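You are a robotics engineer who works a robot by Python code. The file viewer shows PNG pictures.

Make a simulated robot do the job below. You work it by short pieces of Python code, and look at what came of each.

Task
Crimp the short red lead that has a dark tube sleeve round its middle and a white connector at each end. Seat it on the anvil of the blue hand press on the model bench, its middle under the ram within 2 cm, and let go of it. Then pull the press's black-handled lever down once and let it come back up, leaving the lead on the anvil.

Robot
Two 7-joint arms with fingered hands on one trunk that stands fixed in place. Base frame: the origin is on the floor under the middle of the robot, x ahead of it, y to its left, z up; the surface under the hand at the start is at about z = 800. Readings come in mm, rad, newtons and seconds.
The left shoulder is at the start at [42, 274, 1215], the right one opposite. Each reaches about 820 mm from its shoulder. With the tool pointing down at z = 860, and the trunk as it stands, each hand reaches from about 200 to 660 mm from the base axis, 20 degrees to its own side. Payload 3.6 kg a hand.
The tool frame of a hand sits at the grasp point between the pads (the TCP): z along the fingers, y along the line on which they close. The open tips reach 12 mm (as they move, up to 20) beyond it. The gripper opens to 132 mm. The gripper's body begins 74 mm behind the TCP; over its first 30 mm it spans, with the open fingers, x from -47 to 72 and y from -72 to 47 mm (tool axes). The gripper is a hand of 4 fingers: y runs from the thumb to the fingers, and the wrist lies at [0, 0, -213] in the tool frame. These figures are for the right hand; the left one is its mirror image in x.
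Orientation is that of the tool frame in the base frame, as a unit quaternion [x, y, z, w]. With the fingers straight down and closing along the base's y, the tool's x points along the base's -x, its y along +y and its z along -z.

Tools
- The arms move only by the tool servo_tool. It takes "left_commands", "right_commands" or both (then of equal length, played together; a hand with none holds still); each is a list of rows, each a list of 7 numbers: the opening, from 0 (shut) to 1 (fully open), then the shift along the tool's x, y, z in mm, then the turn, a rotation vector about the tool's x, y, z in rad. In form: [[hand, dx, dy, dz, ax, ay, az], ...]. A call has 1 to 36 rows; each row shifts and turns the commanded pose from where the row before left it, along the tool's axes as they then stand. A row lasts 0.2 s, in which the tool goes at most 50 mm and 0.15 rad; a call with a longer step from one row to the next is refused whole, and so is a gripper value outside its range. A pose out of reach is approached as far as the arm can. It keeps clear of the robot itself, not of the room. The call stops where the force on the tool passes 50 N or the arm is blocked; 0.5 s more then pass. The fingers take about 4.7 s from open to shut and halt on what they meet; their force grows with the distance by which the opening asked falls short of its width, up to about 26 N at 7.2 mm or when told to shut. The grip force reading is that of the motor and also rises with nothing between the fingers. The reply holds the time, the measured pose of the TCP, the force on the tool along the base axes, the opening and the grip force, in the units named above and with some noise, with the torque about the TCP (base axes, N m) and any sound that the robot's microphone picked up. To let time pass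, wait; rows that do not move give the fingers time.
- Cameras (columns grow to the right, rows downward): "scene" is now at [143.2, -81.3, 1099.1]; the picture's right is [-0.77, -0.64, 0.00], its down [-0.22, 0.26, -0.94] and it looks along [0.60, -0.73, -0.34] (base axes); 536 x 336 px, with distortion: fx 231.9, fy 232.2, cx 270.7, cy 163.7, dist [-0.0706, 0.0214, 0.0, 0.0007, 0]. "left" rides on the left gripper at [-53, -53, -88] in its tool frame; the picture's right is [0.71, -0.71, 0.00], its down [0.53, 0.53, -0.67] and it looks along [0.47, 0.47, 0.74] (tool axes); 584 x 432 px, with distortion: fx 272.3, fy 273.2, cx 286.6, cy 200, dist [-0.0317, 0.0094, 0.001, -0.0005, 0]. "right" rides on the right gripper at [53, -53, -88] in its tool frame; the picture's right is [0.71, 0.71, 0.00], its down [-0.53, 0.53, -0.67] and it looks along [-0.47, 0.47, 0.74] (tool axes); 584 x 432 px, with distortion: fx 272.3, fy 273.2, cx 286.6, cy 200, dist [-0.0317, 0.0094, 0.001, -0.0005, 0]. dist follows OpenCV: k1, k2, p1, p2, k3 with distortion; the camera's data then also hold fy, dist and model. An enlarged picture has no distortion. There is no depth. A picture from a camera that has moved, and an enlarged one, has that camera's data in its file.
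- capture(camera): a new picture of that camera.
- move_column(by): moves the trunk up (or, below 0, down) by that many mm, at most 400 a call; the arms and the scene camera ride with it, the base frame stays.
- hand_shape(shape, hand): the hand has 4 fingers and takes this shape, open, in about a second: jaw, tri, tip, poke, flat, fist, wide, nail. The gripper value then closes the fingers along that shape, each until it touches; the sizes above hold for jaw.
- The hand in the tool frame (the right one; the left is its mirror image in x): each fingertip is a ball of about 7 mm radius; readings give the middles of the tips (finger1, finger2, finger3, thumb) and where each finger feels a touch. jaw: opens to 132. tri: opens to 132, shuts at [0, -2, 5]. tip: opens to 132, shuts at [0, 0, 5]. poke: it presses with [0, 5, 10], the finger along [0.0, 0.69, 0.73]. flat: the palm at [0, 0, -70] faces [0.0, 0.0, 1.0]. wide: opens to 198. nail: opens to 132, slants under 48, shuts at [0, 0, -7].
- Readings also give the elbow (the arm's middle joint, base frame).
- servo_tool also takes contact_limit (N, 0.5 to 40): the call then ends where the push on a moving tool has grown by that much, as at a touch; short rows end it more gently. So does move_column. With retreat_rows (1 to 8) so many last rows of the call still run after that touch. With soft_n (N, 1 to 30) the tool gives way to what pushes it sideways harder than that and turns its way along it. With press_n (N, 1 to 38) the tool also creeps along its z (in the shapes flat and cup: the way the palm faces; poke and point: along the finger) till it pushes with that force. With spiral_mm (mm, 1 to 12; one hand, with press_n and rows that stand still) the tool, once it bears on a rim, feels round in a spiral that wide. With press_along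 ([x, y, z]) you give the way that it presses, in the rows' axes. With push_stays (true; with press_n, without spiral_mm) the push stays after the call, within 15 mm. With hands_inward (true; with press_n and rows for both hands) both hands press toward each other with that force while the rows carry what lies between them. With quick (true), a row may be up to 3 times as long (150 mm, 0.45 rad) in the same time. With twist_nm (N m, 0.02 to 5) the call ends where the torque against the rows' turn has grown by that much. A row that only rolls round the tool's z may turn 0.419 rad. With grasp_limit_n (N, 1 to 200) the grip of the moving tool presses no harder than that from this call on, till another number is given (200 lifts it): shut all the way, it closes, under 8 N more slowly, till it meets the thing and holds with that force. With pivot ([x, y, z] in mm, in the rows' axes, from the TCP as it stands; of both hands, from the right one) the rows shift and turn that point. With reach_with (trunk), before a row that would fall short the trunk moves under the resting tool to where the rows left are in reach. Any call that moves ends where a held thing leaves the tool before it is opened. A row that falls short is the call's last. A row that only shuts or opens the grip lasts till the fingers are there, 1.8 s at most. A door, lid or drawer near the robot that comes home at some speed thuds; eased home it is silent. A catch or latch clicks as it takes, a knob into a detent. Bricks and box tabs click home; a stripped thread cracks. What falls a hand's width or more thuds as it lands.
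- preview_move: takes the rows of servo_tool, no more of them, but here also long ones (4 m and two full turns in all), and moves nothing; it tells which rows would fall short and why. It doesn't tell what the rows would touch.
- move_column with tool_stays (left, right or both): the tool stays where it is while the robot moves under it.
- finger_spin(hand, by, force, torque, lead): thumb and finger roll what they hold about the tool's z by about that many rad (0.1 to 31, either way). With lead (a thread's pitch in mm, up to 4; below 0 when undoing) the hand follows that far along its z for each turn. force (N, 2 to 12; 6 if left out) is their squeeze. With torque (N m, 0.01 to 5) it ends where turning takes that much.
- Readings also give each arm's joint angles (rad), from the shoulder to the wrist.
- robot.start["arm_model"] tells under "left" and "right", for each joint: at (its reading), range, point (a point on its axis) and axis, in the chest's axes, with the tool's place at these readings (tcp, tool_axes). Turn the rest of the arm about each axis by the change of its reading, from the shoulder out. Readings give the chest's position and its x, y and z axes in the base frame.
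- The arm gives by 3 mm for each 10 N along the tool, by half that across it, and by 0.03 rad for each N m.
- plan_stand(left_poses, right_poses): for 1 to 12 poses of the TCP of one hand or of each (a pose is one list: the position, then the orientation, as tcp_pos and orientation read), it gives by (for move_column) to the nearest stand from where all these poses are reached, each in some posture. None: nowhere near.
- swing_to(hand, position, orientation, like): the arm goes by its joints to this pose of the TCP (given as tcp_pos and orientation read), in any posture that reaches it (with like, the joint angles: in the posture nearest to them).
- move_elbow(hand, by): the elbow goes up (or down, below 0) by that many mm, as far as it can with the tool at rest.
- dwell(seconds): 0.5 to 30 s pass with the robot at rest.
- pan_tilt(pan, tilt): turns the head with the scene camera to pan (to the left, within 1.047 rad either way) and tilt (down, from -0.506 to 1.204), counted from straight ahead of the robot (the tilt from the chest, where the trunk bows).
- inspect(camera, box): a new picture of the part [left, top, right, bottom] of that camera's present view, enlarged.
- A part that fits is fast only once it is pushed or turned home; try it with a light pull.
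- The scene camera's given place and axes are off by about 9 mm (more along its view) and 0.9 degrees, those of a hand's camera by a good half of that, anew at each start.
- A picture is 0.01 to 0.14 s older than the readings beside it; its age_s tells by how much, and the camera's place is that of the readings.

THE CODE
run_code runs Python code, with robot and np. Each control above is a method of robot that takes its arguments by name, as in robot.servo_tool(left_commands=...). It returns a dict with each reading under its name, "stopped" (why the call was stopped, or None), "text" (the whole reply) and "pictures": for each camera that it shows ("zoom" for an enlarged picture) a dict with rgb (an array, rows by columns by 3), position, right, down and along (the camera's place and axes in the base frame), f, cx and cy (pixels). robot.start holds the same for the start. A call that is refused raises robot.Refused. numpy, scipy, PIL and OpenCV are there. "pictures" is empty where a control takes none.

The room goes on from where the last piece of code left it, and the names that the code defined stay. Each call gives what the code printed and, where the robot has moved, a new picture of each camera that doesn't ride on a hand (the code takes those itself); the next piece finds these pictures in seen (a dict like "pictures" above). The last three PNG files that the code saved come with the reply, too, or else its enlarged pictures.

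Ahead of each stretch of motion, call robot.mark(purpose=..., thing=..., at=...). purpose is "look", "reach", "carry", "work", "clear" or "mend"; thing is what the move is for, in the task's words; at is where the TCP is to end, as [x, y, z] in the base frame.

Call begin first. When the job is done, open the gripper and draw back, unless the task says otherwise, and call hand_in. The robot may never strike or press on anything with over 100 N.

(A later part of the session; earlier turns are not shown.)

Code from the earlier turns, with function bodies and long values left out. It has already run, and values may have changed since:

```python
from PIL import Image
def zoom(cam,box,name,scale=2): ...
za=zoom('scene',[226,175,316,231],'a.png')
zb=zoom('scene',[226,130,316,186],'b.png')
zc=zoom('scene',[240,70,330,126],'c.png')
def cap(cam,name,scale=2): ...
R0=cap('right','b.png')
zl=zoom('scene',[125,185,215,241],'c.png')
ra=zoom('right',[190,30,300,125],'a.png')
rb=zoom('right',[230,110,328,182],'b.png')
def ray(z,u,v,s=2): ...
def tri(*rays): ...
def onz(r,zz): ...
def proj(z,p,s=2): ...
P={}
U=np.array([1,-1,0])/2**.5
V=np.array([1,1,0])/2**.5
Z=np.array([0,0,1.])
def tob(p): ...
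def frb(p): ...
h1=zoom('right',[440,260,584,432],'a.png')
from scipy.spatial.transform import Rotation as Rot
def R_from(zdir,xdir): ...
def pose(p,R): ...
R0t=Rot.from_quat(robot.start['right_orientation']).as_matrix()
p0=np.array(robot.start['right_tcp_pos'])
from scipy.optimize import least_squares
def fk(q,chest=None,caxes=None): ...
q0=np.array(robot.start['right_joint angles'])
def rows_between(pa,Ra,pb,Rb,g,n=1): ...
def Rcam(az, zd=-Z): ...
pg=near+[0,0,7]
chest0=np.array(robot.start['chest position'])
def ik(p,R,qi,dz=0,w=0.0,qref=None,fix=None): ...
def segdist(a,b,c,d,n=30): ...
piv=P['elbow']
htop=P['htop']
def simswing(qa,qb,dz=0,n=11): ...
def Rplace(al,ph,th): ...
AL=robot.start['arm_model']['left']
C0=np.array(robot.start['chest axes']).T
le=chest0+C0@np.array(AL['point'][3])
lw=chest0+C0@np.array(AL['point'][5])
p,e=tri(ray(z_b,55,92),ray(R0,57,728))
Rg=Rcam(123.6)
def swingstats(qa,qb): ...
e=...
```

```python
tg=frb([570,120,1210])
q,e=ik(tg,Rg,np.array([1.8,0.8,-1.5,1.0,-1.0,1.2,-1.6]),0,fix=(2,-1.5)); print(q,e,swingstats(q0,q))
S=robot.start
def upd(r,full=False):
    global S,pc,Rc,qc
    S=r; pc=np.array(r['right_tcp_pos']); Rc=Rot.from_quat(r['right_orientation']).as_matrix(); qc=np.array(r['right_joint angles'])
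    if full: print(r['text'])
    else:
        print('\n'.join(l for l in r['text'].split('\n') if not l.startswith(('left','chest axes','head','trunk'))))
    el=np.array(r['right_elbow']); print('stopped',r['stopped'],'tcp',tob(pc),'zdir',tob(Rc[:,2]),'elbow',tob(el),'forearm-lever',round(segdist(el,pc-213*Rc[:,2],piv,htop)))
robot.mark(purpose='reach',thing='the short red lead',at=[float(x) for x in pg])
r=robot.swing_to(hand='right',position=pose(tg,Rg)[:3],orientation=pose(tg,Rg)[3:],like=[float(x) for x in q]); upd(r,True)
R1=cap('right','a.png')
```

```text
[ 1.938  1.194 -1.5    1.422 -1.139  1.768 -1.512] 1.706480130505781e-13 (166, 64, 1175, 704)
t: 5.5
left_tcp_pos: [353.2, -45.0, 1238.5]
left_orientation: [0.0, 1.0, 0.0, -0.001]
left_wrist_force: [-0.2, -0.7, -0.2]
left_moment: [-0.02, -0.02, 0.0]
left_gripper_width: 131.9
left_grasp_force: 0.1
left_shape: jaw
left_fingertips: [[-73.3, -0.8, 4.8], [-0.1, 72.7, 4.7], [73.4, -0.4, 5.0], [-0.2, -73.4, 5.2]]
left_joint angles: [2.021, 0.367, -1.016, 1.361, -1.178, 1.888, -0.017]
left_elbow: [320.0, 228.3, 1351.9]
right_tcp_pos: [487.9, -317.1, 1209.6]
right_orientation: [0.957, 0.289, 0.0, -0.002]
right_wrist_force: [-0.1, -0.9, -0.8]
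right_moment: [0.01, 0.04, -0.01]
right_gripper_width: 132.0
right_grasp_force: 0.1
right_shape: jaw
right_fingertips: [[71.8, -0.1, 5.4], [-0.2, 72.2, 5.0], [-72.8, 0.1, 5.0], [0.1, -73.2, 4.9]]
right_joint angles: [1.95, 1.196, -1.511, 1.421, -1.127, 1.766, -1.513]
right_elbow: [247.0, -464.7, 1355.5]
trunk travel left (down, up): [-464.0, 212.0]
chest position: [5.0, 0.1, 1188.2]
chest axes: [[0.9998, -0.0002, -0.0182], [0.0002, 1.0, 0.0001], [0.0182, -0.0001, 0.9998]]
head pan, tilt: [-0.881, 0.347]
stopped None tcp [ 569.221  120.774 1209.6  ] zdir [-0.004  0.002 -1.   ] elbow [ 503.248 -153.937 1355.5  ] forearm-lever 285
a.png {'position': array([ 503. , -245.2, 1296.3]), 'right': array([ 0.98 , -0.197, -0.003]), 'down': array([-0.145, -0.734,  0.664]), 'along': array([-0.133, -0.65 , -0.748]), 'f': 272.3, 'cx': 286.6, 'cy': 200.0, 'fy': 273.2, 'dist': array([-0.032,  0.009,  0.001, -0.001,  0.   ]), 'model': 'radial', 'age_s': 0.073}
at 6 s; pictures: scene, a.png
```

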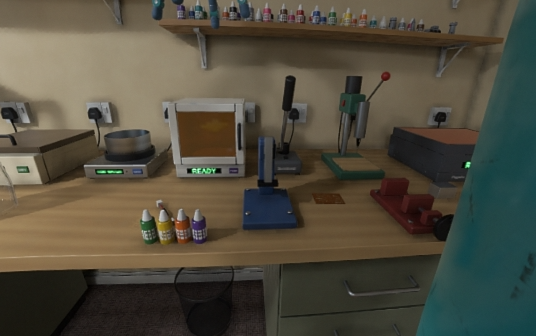

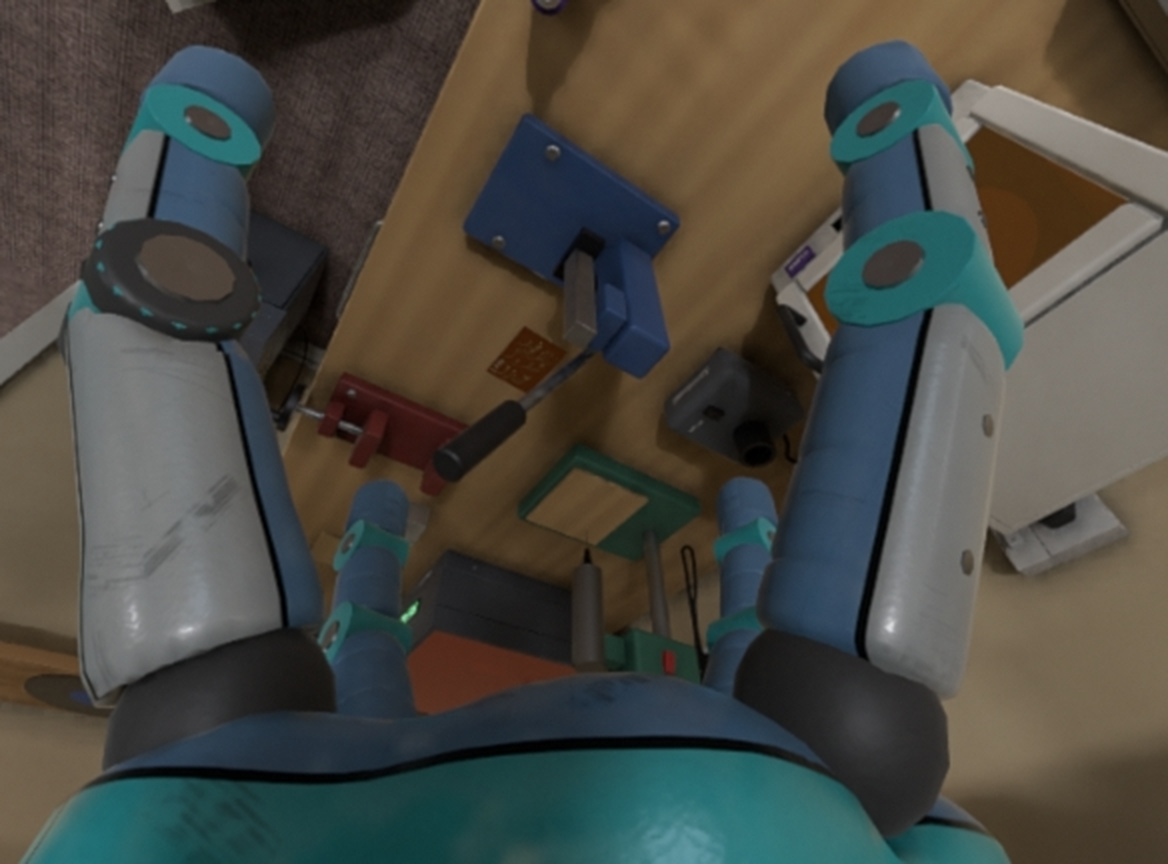

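```python
r1a=zoom('right',[228,52,345,145],'a.png')
r1b=zoom('right',[260,110,358,192],'b.png')
r1c=zoom('right',[208,168,310,246],'c.png')
```

```text
a.png 4.62 times; it has an f, cx and cy of its own 1259.3 292.1 690.3 (436, 584, 3)
b.png 5.30 times; it has an f, cx and cy of its own 1443.4 172.2 478.7 (436, 584, 3)
c.png 5.60 times; it has an f, cx and cy of its own 1524.7 446.9 179.0 (436, 584, 3)
at 6 s; pictures: a.png, b.png, c.png
```

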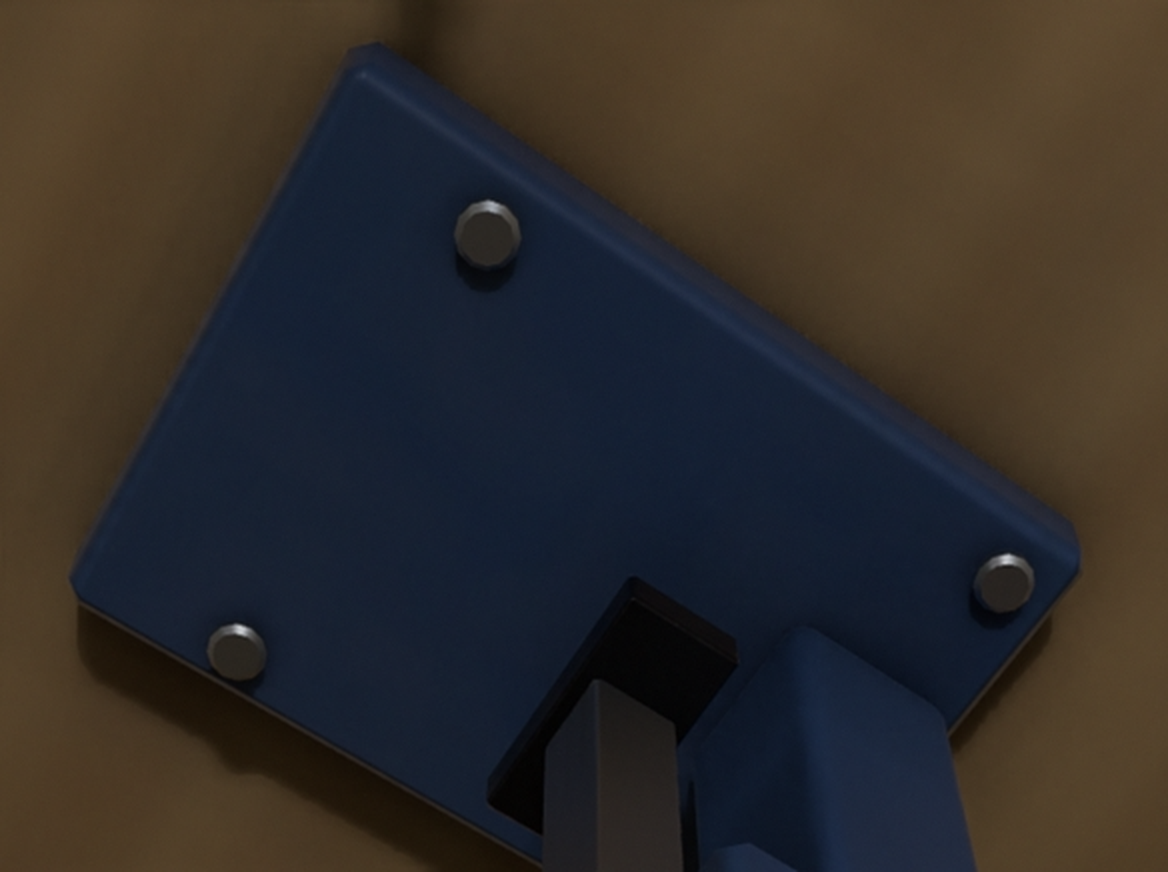

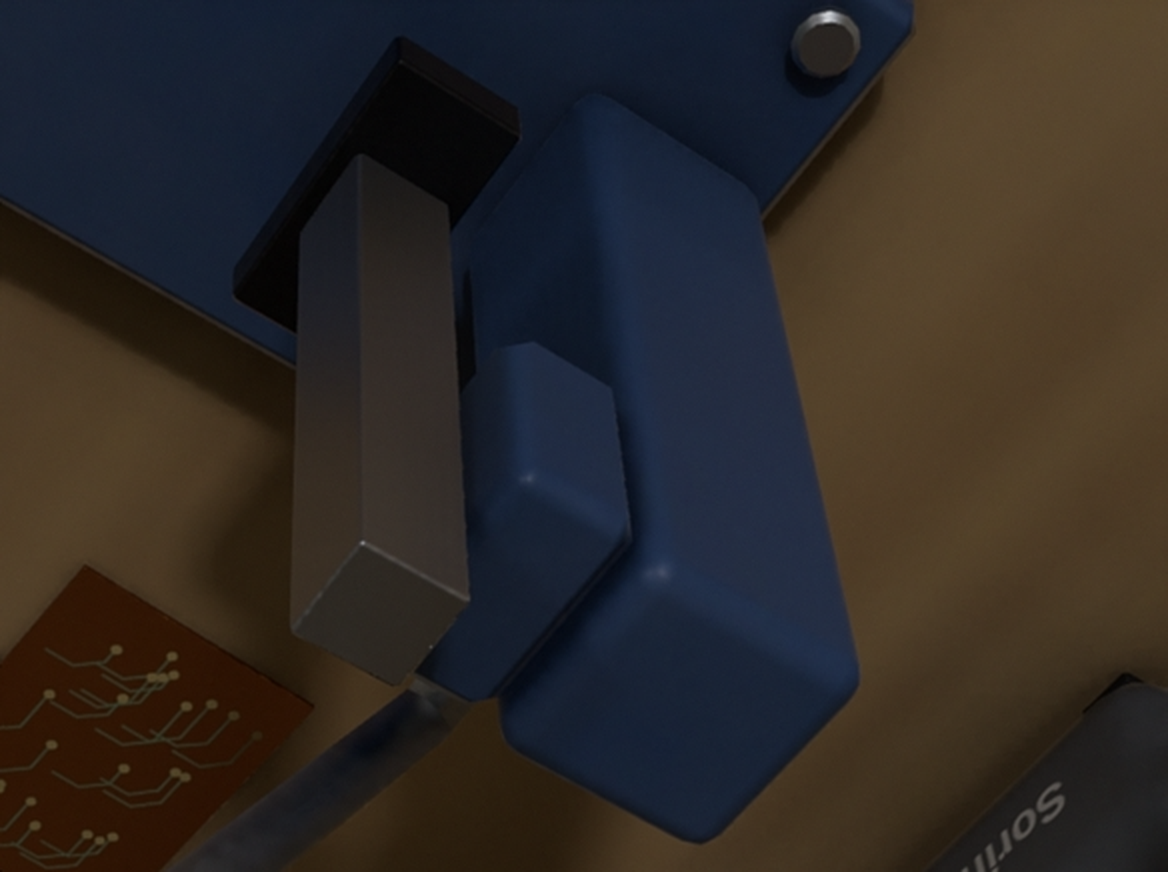

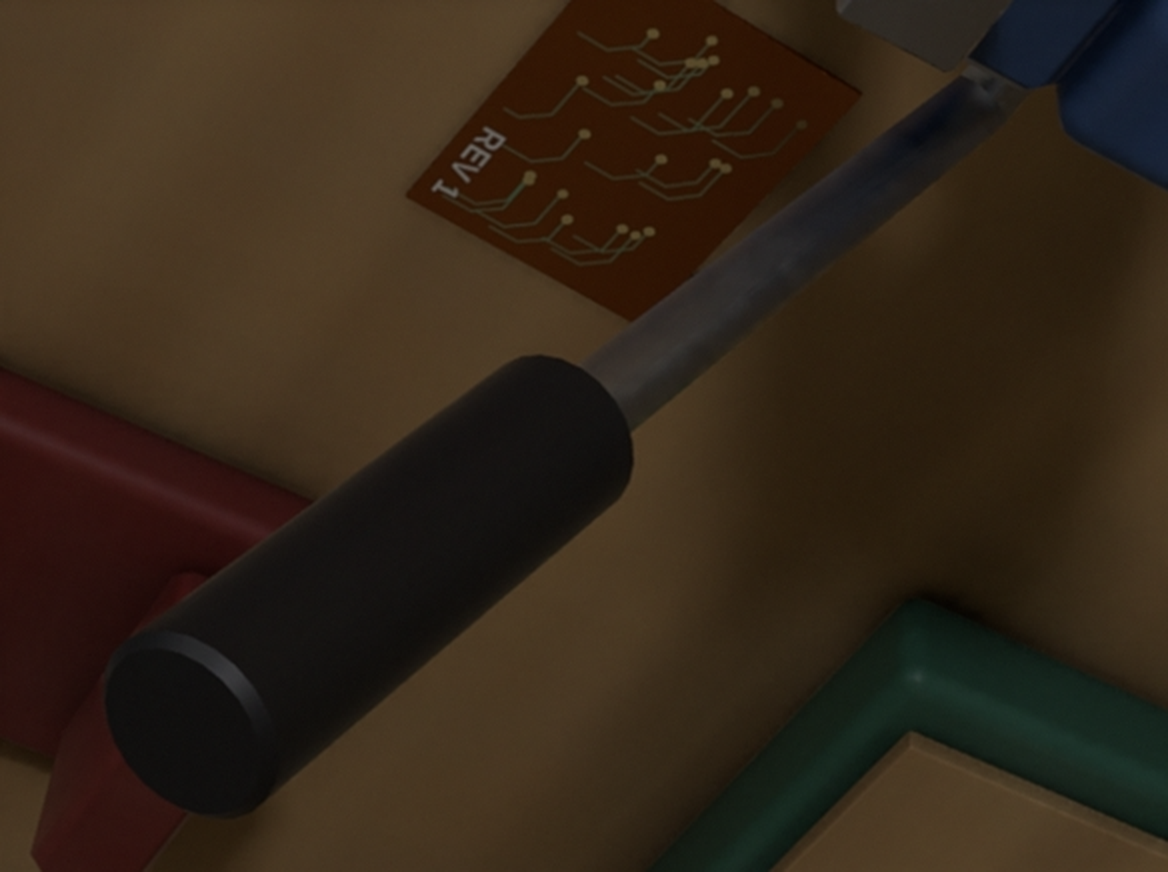

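```python
f1=zoom('right',[30,10,170,180],'a.png')
f2=zoom('right',[390,10,530,180],'b.png')
f3=zoom('right',[145,225,405,345],'c.png')
```

```text
a.png 2.50 times; it has an f, cx and cy of its own 679.6 766.9 486.5 (436, 584, 3)
b.png 2.49 times; it has an f, cx and cy of its own 678.6 -149.9 486.4 (436, 584, 3)
c.png 2.22 times; it has an f, cx and cy of its own 603.9 317.9 28.2 (436, 584, 3)
at 6 s; pictures: a.png, b.png, c.png
```

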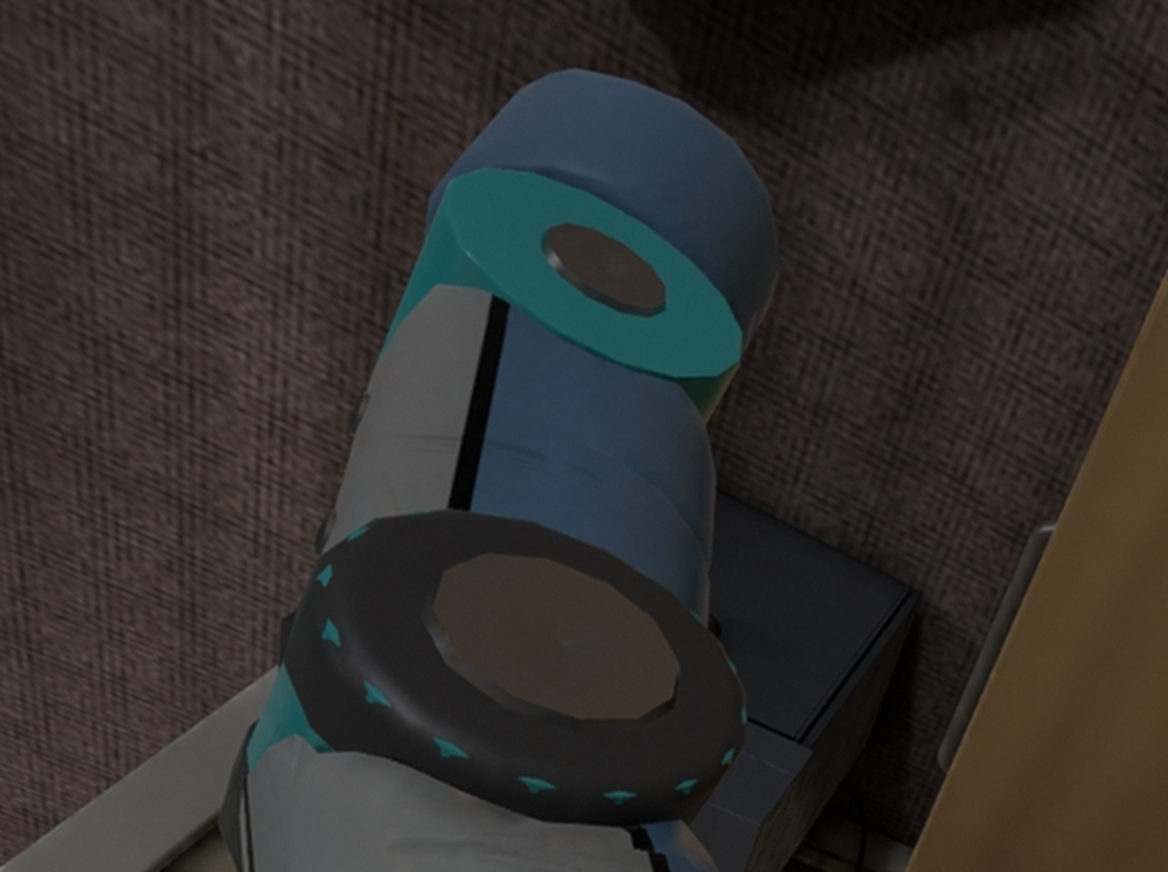

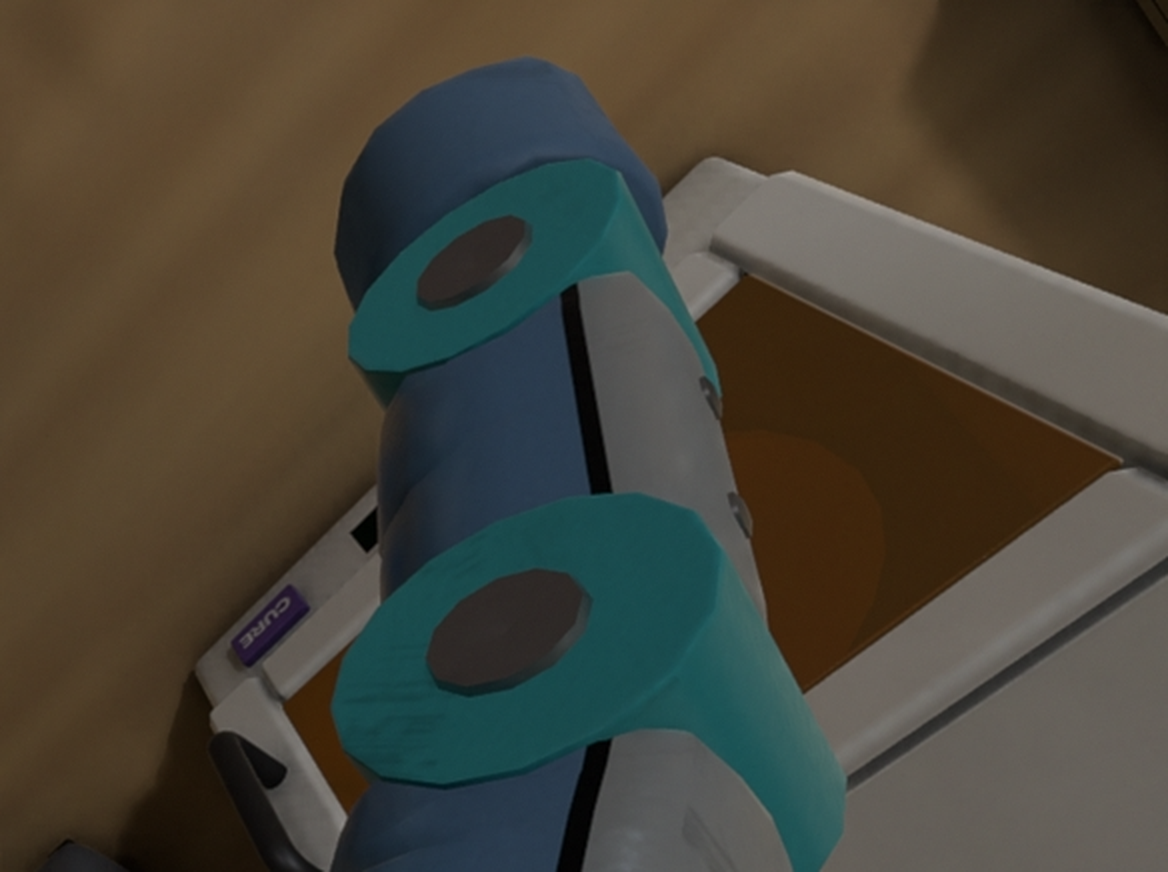

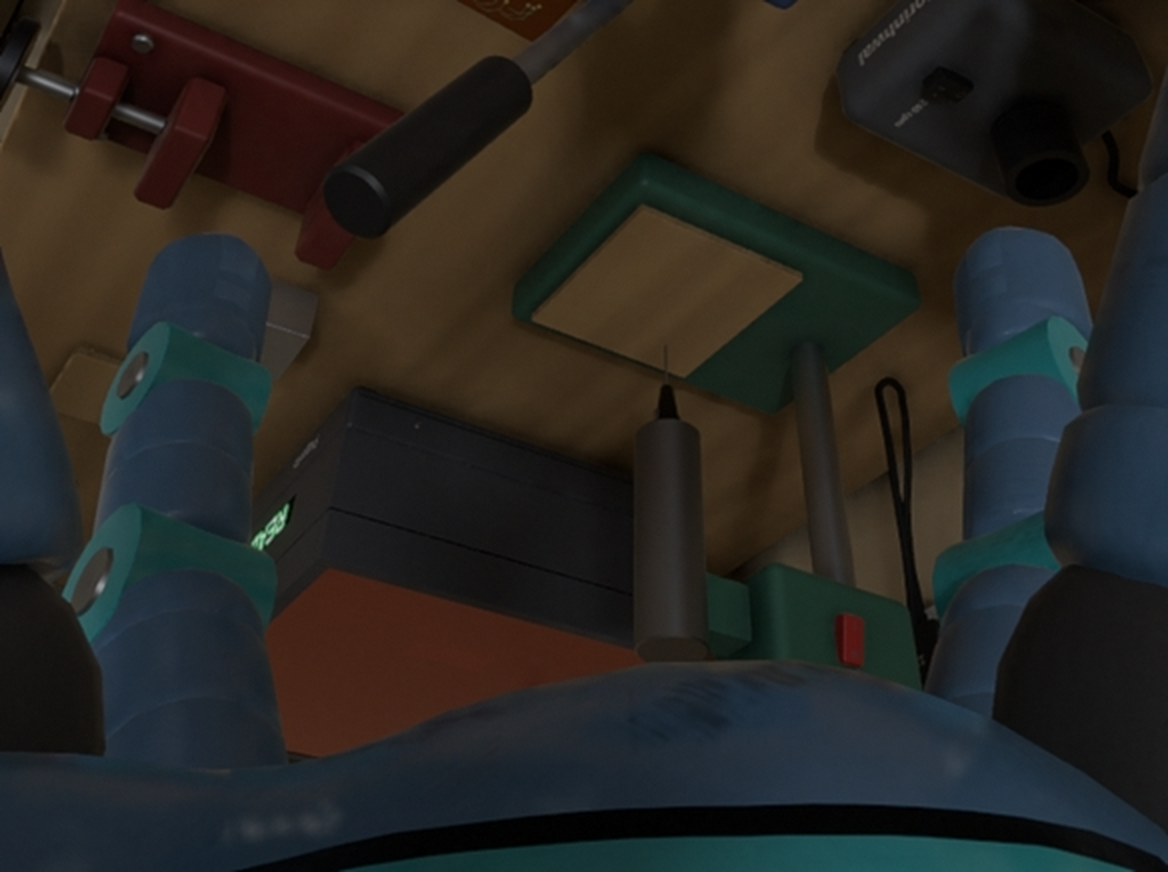

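```python
obs={'boltFR':[(za,762,429),(ra,837,139),(r1a,237,654)],'boltFL':[(za,262,442),(ra,853,569),(r1a,488,238)],'boltBR':[(za,678,158),(ra,303,143)],
'boltBL':[(za,266,164),(r1a,1004,586)],
'htop':[(zc,600,99),(ra,803,747),(r1c,182,730)],'ramTL':[(zb,465,92),(ra,563,678),(r1b,364,543)],'ramTR':[(zb,555,92),(r1b,294,631)],
'ramTBL':[(ra,473,679),(r1b,467,598)],'ramTBR':[(ra,463,590),(r1b,396,685)],
'ramBL':[(za,457,87),(r1b,361,155)],'ramBR':[(za,543,86),(r1b,301,234),(ra,607,400)],
'green':[(zl,254,294),(rb,823,750)],'yellow':[(zl,458,297),(rb,836,626)],'orange':[(zl,675,286),(rb,830,488)],'purple':[(zl,868,286),(rb,844,350)],
'connFar':[(zl,422,192),(rb,242,716)],'footFR':[(za,621,95),(ra,621,318),(r1b,236,294)],'footFL':[(za,380,99),(r1b,402,58)],'footBL':[(za,378,55),(r1b,518,134)],
'elbow':[(zb,655,232),(ra,345,378)],
'pcbFR':[(z_a,131,349),(r1c,407,194)],'pcbBL':[(za,1019,214),(r1c,861,92)],
'woodFL':[(z_a,120,131),(r1c,911,741)],'woodFR':[(z_a,358,127),(f3,535,317)],'woodBL':[(z_a,42,54),(f3,802,276)],'viceBolt':[(z_a,565,460),(f3,143,44)]}
# finger marks in the tool frame
Rf,pf=Rc.copy(),pc.copy()
CT=dict(position=np.array([53.,-53,-88]),right=np.array([1,1,0])/2**.5)
def totool(z,R,p): 
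    w=dict(z); w['position']=R.T@(z['position']-p)
    for k in('right','down','along'): w[k]=R.T@z[k]
    return w
print({k:totool(R1,Rf,pf)[k] for k in('position','right','down','along')},{k:totool(R0,R0t,p0)[k] for k in('position','right','down','along')})
def nominal(z):
    w=dict(z); w['position']=np.array([53.2,-53.2,-87.6]); a=np.array([-0.4714,0.4714,0.7454]); a/=np.linalg.norm(a); w['along']=a; w['right']=CT['right']; w['down']=np.cross(a,w['right']); return w
fobs=[(nominal(f1),607,267,'dip',3),(nominal(f2),472,260,'dip',0),(nominal(f3),131,373,'dip',2),(nominal(f3),1085,368,'dip',1),(nominal(f2),507,630,'pip',0),(nominal(f3),92,579,'pip',2)]
def isscene(z): return z['rgb'].shape[1]==536
def vkey(z): return 'S' if isscene(z) else tuple((z['position']/1).round(0))
def corr(z,x):
    w=dict(z); M=np.array([z['right'],z['down'],z['along']]).T
    w['position']=z['position']+M@x[:3]; M=M@Rot.from_rotvec(x[3:6]).as_matrix()
    w['right'],w['down'],w['along']=M.T; return w
def BA(extra=lambda Q:[]):
    global XS,XH,P,XV,views
    names=list(obs); views=[]
    def vi(z):
        if isscene(z): return -1
        for i,p in enumerate(views):
            if np.linalg.norm(p-z['position'])<4: return i
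        views.append(z['position']); return len(views)-1
    O=[(i,z,u,v,vi(z)) for i,n in enumerate(names) for z,u,v in obs[n]]
    nv=len(views); P0=np.concatenate([tri(*[ray(*o) for o in obs[n]])[0] for n in names])
    x0=np.concatenate([np.zeros(12),[68,9,-10,58,10,-35],np.zeros(6*nv),P0]); k=18+6*nv
    def f(x):
        res=[]; Q=x[k:].reshape(-1,3)
        for i,z,u,v,j in O:
            zz=corr(z,x[:6] if j<0 else x[6:12]+x[18+6*j:24+6*j]); res+=list((proj(zz,Q[i])-[u,v])/2.0)
        for z,u,v,n,fi in fobs:
            r_,w_,z_=x[12:15] if n=='dip' else x[15:18]; r_=r_+[-0.7,-0.3,0.3,0.7][fi]*(0.8 if n=='dip' else 0.5)
            p=[(r_,-w_,z_),(w_,r_,z_),(-r_,-w_,z_),(w_,-r_,z_)][fi]
            res+=list((proj(corr(z,x[6:12]),p)-[u,v])/6.0)
        res+=list(x[:3]/7)+list(x[3:6]/0.012)+list(x[6:9]/4)+list(x[9:12]/0.007)+[(x[13]-9)/2,(x[16]-10)/2]
        for j in range(nv): res+=list(x[18+6*j:21+6*j]/0.6)+list(x[21+6*j:24+6*j]/0.002)
        res+=list(extra(dict(zip(names,Q))))
        return np.array(res)
    s=least_squares(f,x0,x_scale='jac',loss='soft_l1'); x=s.x; XS=x[:6]; XH=x[6:12]; XV=x[18:k].reshape(-1,6)
    sd=np.sqrt(np.diag(np.linalg.inv(s.jac.T@s.jac)))
    print('cost',s.cost,'XS',XS,'\nXH',XH,sd[6:12],'\nfing',x[12:18],'\nXV',XV)
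    P=dict(zip(names,x[k:].reshape(-1,3)))
    for i,n in enumerate(names): print(n,tob(P[n]).round(1),sd[k+3*i:k+3*i+3].round(1),[int(2*np.hypot(*s.fun[2*m:2*m+2])) for m,o in enumerate(O) if o[0]==i])
def ex(Q): return [(Q['boltFR'][2]-Q[n][2])/0.3 for n in('boltFL','boltBR','boltBL')]+[(Q['green'][2]-Q[n][2])/0.3 for n in('yellow','orange','purple')]+list((Q['ramTL']-Q['ramBL'])[:2]/0.3)+list((Q['ramTR']-Q['ramBR'])[:2]/0.3)
BA(ex)
```

```text
{'position': array([ 52.472, -51.856, -86.441]), 'right': array([0.708, 0.707, 0.001]), 'down': array([-0.526,  0.528, -0.667]), 'along': array([-0.472,  0.471,  0.745])} {'position': array([ 53.824, -53.876, -88.2  ]), 'right': array([ 0.707,  0.707, -0.003]), 'down': array([-0.528,  0.524, -0.668]), 'along': array([-0.471,  0.474,  0.744])}
cost 13.676187831650946 XS [  4.114   1.207 -11.505   0.002  -0.003  -0.023] 
XH [ 3.553  0.326  0.697 -0.008 -0.003  0.007] [0.33  2.549 3.24  0.002 0.002 0.002] 
fing [ 69.761   6.978  -9.7    59.598   7.747 -36.851] 
XV [[-0.011 -0.029  0.072  0.    -0.     0.   ]
 [ 0.027  0.062 -0.034 -0.    -0.     0.   ]]
boltFR [600.2 -48.3 822.2] [1.  1.  5.2] [0, 0, 0]
boltFL [600.3  47.6 822.2] [0.9 1.  5.2] [1, 0, 1]
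boltBR [720.3 -48.4 822.1] [1.1 1.4 5.2] [1, 0]
boltBL [720.1  47.6 822.2] [1.4 1.2 5.2] [1, 0]
htop [ 595.5  -34.4 1107.8] [0.8 0.8 3.8] [0, 0, 0]
ramTL [650.    8.1 981.7] [0.8 0.9 4.3] [0, 2, 1]
ramTR [650.1  -8.9 981.6] [0.8 0.9 4.3] [0, 0]
ramTBL [666.6   8.1 981.5] [0.9 0.9 4.4] [2, 1]
ramTBR [666.5  -8.8 981.5] [0.8 1.  4.4] [0, 0]
ramBL [650.1   8.1 873. ] [0.9 0.9 5. ] [1, 0]
ramBR [650.1  -8.9 872.8] [0.9 1.  4.9] [1, 2, 3]
green [541.6 241.5 867.9] [1.5 2.1 5. ] [1, 0]
yellow [539.5 208.5 867.9] [1.4 1.9 5. ] [0, 0]
orange [541.5 174.4 867.8] [1.2 1.7 5. ] [0, 0]
purple [539.6 142.5 867.9] [1.1 1.6 5. ] [0, 0]
connFar [677.8 271.6 811.9] [2.4 1.8 5.4] [0, 0]
footFR [646.7 -24.7 871.7] [1.  1.1 5. ] [1, 3, 2]
footFL [646.9  24.3 871.9] [0.9 1.  5. ] [1, 0]
footBL [669.3  23.9 871.7] [1. 1. 5.] [0, 0]
elbow [691.2 -34.6 942. ] [1.  1.1 4.5] [0, 0]
pcbFR [ 667.9 -210.6  797.4] [1.6 2.3 5.5] [1, 0]
pcbBL [ 732.6 -135.   798.9] [1.2 2.1 5.5] [0, 0]
woodFL [ 831.5 -266.3  830.4] [1.5 3.9 5.5] [1, 0]
woodFR [ 832.6 -395.2  830. ] [2.1 5.3 5.6] [0, 0]
woodBL [ 947.  -263.2  833.3] [2.1 5.2 5.7] [0, 0]
viceBolt [ 545.7 -310.1  821.4] [2.6 2.6 5.3] [0, 0]
at 6 s; pictures: none, as the robot has not moved
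```

```python
def C(z): return corr(z,XS if isscene(z) else XH)
piv=P['elbow']; htop=P['htop']
cs={}
for n,c in {'near':[(549,514),(596,487),(622,520),(577,548)],'far':[(207,713),(249,689),(278,719),(237,743)]}.items():
    pts=np.array([tob(onz(ray(C(rb),*q),P['connFar'][2])) for q in c]); cs[n]=pts.mean(0); print(n,pts.mean(0),[np.linalg.norm(pts[i]-pts[i-1]).round(1) for i in range(4)])
d=cs['far']-cs['near']; laz=np.degrees(np.arctan2(d[1],d[0])); print(np.linalg.norm(d),laz)
def path_rows(ps,Rs,gs,p=None,R=None):
    p=pc if p is None else p; R=Rc if R is None else R; rows=[]
    for pi,Ri,g in zip(ps,Rs,gs):
        rows.append([float(g)]+list(map(float,R.T@(pi-p)))+list(map(float,Rot.from_matrix(R.T@Ri).as_rotvec()))); p,R=pi,Ri
    return rows
def ease(n): 
    s=np.arange(1,n+1)/n; return 0.35*s+0.65*(3*s*s-2*s**3)
def line(pb,Rb,g,n):
    rv=Rot.from_matrix(Rc.T@Rb).as_rotvec(); ss=ease(n)
    return path_rows([pc+s*(pb-pc) for s in ss],[Rc@Rot.from_rotvec(s*rv).as_matrix() for s in ss],[g]*n)
Rg=Rcam(laz+90); pg=frb([cs['near'][0],cs['near'][1],815])
rows=line(pg+[0,0,125],Rg,28/132,18)
print(robot.preview_move(right_commands=rows)['text'])
robot.mark(purpose='reach',thing='the short red lead',at=[float(x) for x in pg])
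r=robot.servo_tool(right_commands=rows); upd(r)
R2=cap('right','a.png'); pR2,RR2=pc.copy(),Rc.copy()
```

```text
near [593.93  217.024 811.867] [np.float64(11.0), np.float64(13.0), np.float64(10.5), np.float64(12.8)]
far [677.574 271.903 811.867] [np.float64(10.9), np.float64(12.8), np.float64(10.7), np.float64(12.7)]
100.04067523845292 33.26899724910816
every row is in reach
right fingertips at the last pose, as now bent (base frame): [[634.0, -229.0, 935.0], [614.0, -329.0, 936.0], [514.0, -308.0, 935.0], [534.0, -208.0, 935.0]]
t: 9.9
right_tcp_pos: [574.2, -269.1, 940.8]
right_orientation: [0.959, 0.285, -0.001, 0.0]
right_wrist_force: [0.5, -0.3, -0.6]
right_moment: [-0.02, 0.01, 0.03]
right_gripper_width: 28.1
right_grasp_force: 0.0
right_shape: jaw
right_fingertips: [[21.3, -0.1, 5.1], [0.1, 21.7, 5.0], [-20.8, 0.2, 5.6], [-0.2, -19.9, 5.0]]
right_joint angles: [1.531, 0.826, -1.621, 1.18, -1.344, 1.3, -1.532]
right_elbow: [329.8, -404.2, 1228.4]
right joints allow a turn about the tool's z of: [4.887, -1.396]
chest position: [5.3, -0.7, 1185.0]
stopped None tcp [596.303 215.738 940.8  ] zdir [-0.001 -0.002 -1.   ] elbow [ 519.016  -52.609 1228.4  ] forearm-lever 127
a.png {'position': array([ 591.8, -194.6, 1028.5]), 'right': array([ 0.979, -0.206,  0.001]), 'down': array([-0.154, -0.726,  0.67 ]), 'along': array([-0.137, -0.656, -0.742]), 'f': 272.3, 'cx': 286.6, 'cy': 200.0, 'fy': 273.2, 'dist': array([-0.032,  0.009,  0.001, -0.001,  0.   ]), 'model': 'radial', 'age_s': 0.089}
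at 10 s; pictures: scene, a.png
```

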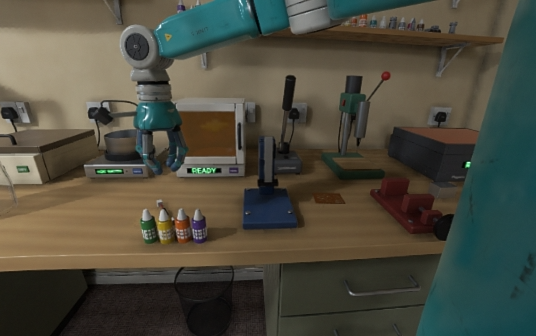

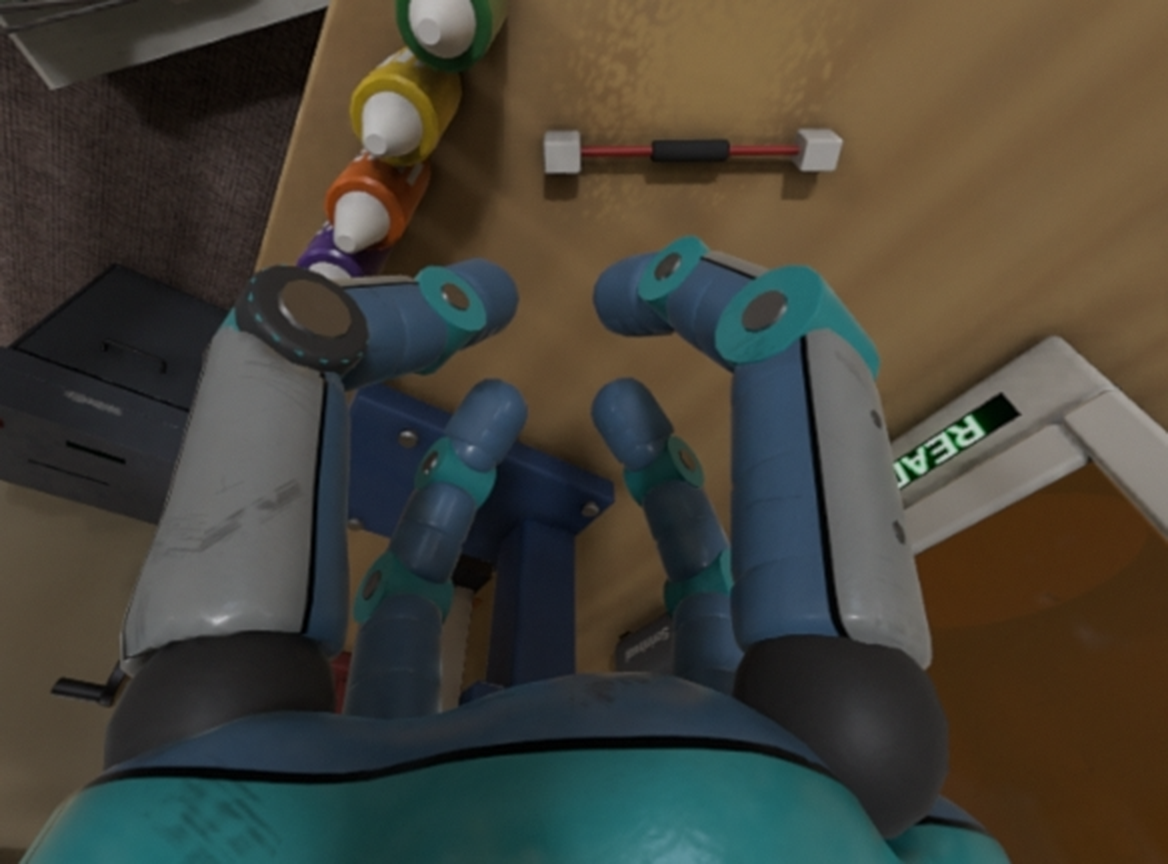

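```python
r2a=zoom('right',[262,20,428,130],'a.png')
r2b=zoom('right',[140,0,310,150],'b.png')
s2=zoom('scene',[90,90,230,250],'c.png')
r2c=robot.inspect(camera='right',box=[170,110,400,310])['pictures']['zoom']
```

```text
a.png 3.45 times; it has an f, cx and cy of its own 939.8 85.7 655.1 (436, 584, 3)
b.png 2.83 times; it has an f, cx and cy of its own 771.6 470.0 577.7 (436, 584, 3)
c.png 1.99 times; it has an f, cx and cy of its own 460.4 496.3 152.6 (332, 536, 3)
at 10 s; pictures: a.png, b.png, c.png
```

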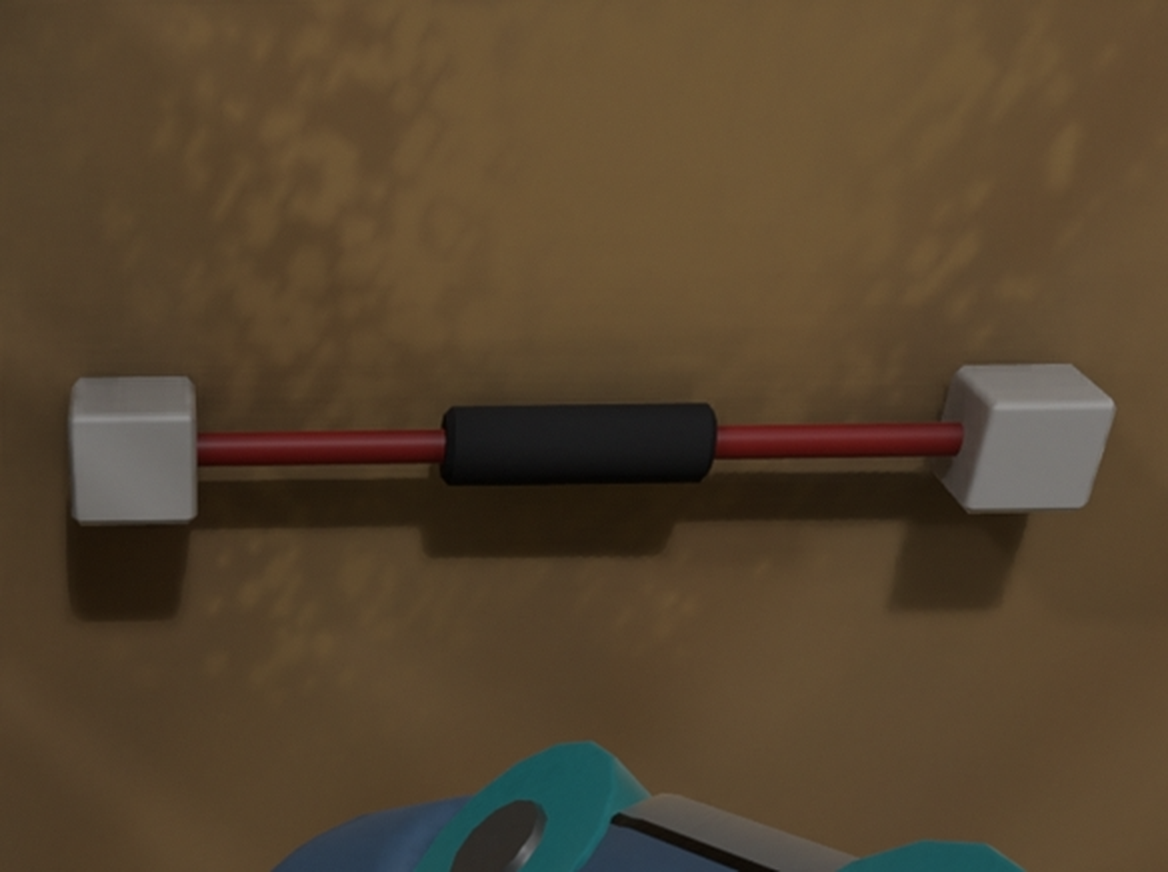

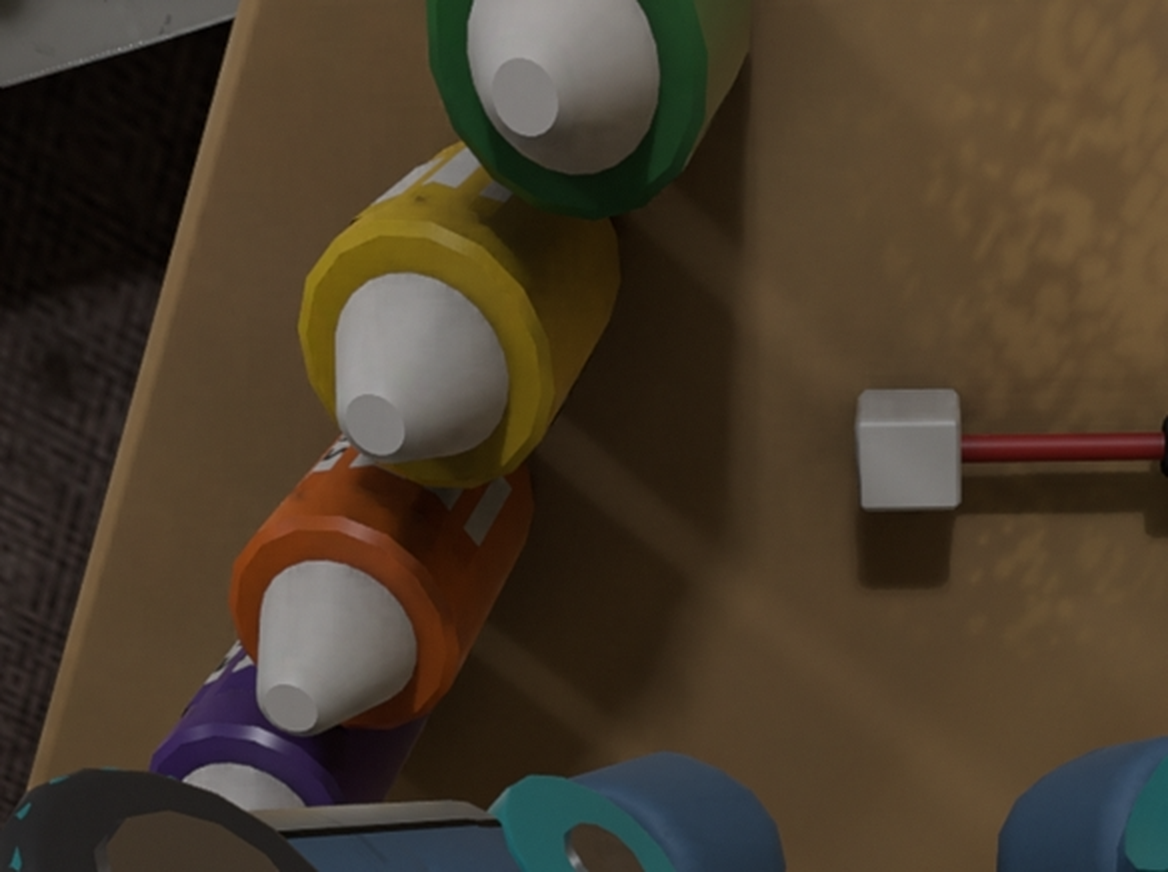

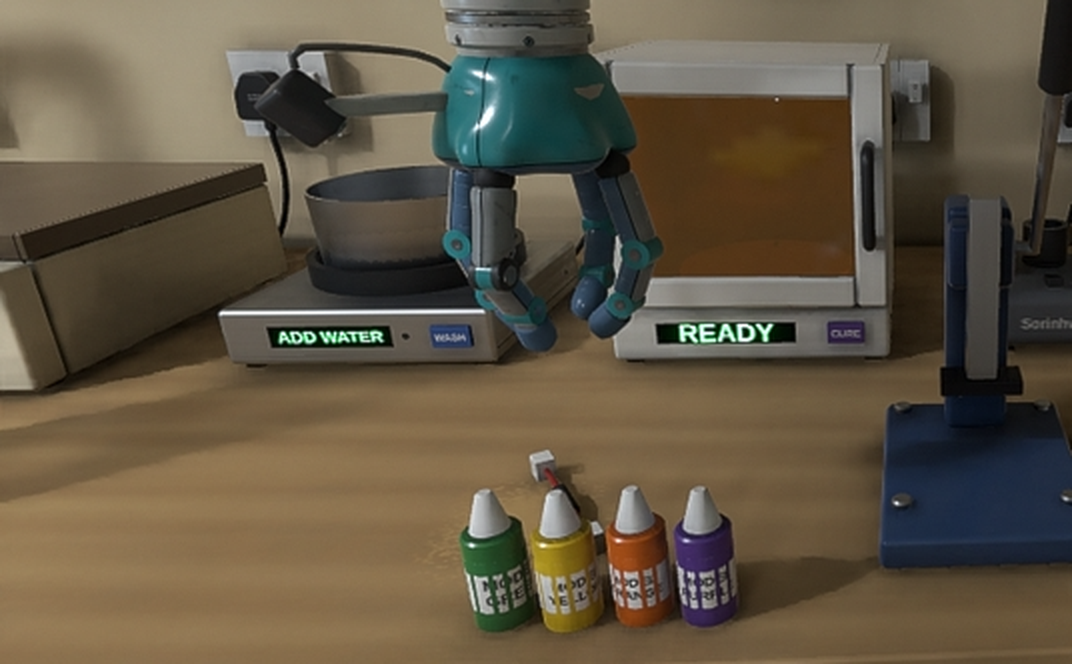

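```python
im=Image.fromarray(r2c['rgb']); im.resize((im.width*2,im.height*2),Image.LANCZOS).save('a.png')
s2b=zoom('scene',[90,0,400,130],'b.png')
s2c=zoom('scene',[115,120,210,180],'c.png')
```

```text
b.png 1.64 times; it has an f, cx and cy of its own 380.4 314.2 301.0 (332, 536, 3)
c.png 5.36 times; it has an f, cx and cy of its own 1243.9 863.3 241.7 (332, 536, 3)
at 10 s; pictures: a.png, b.png, c.png
```

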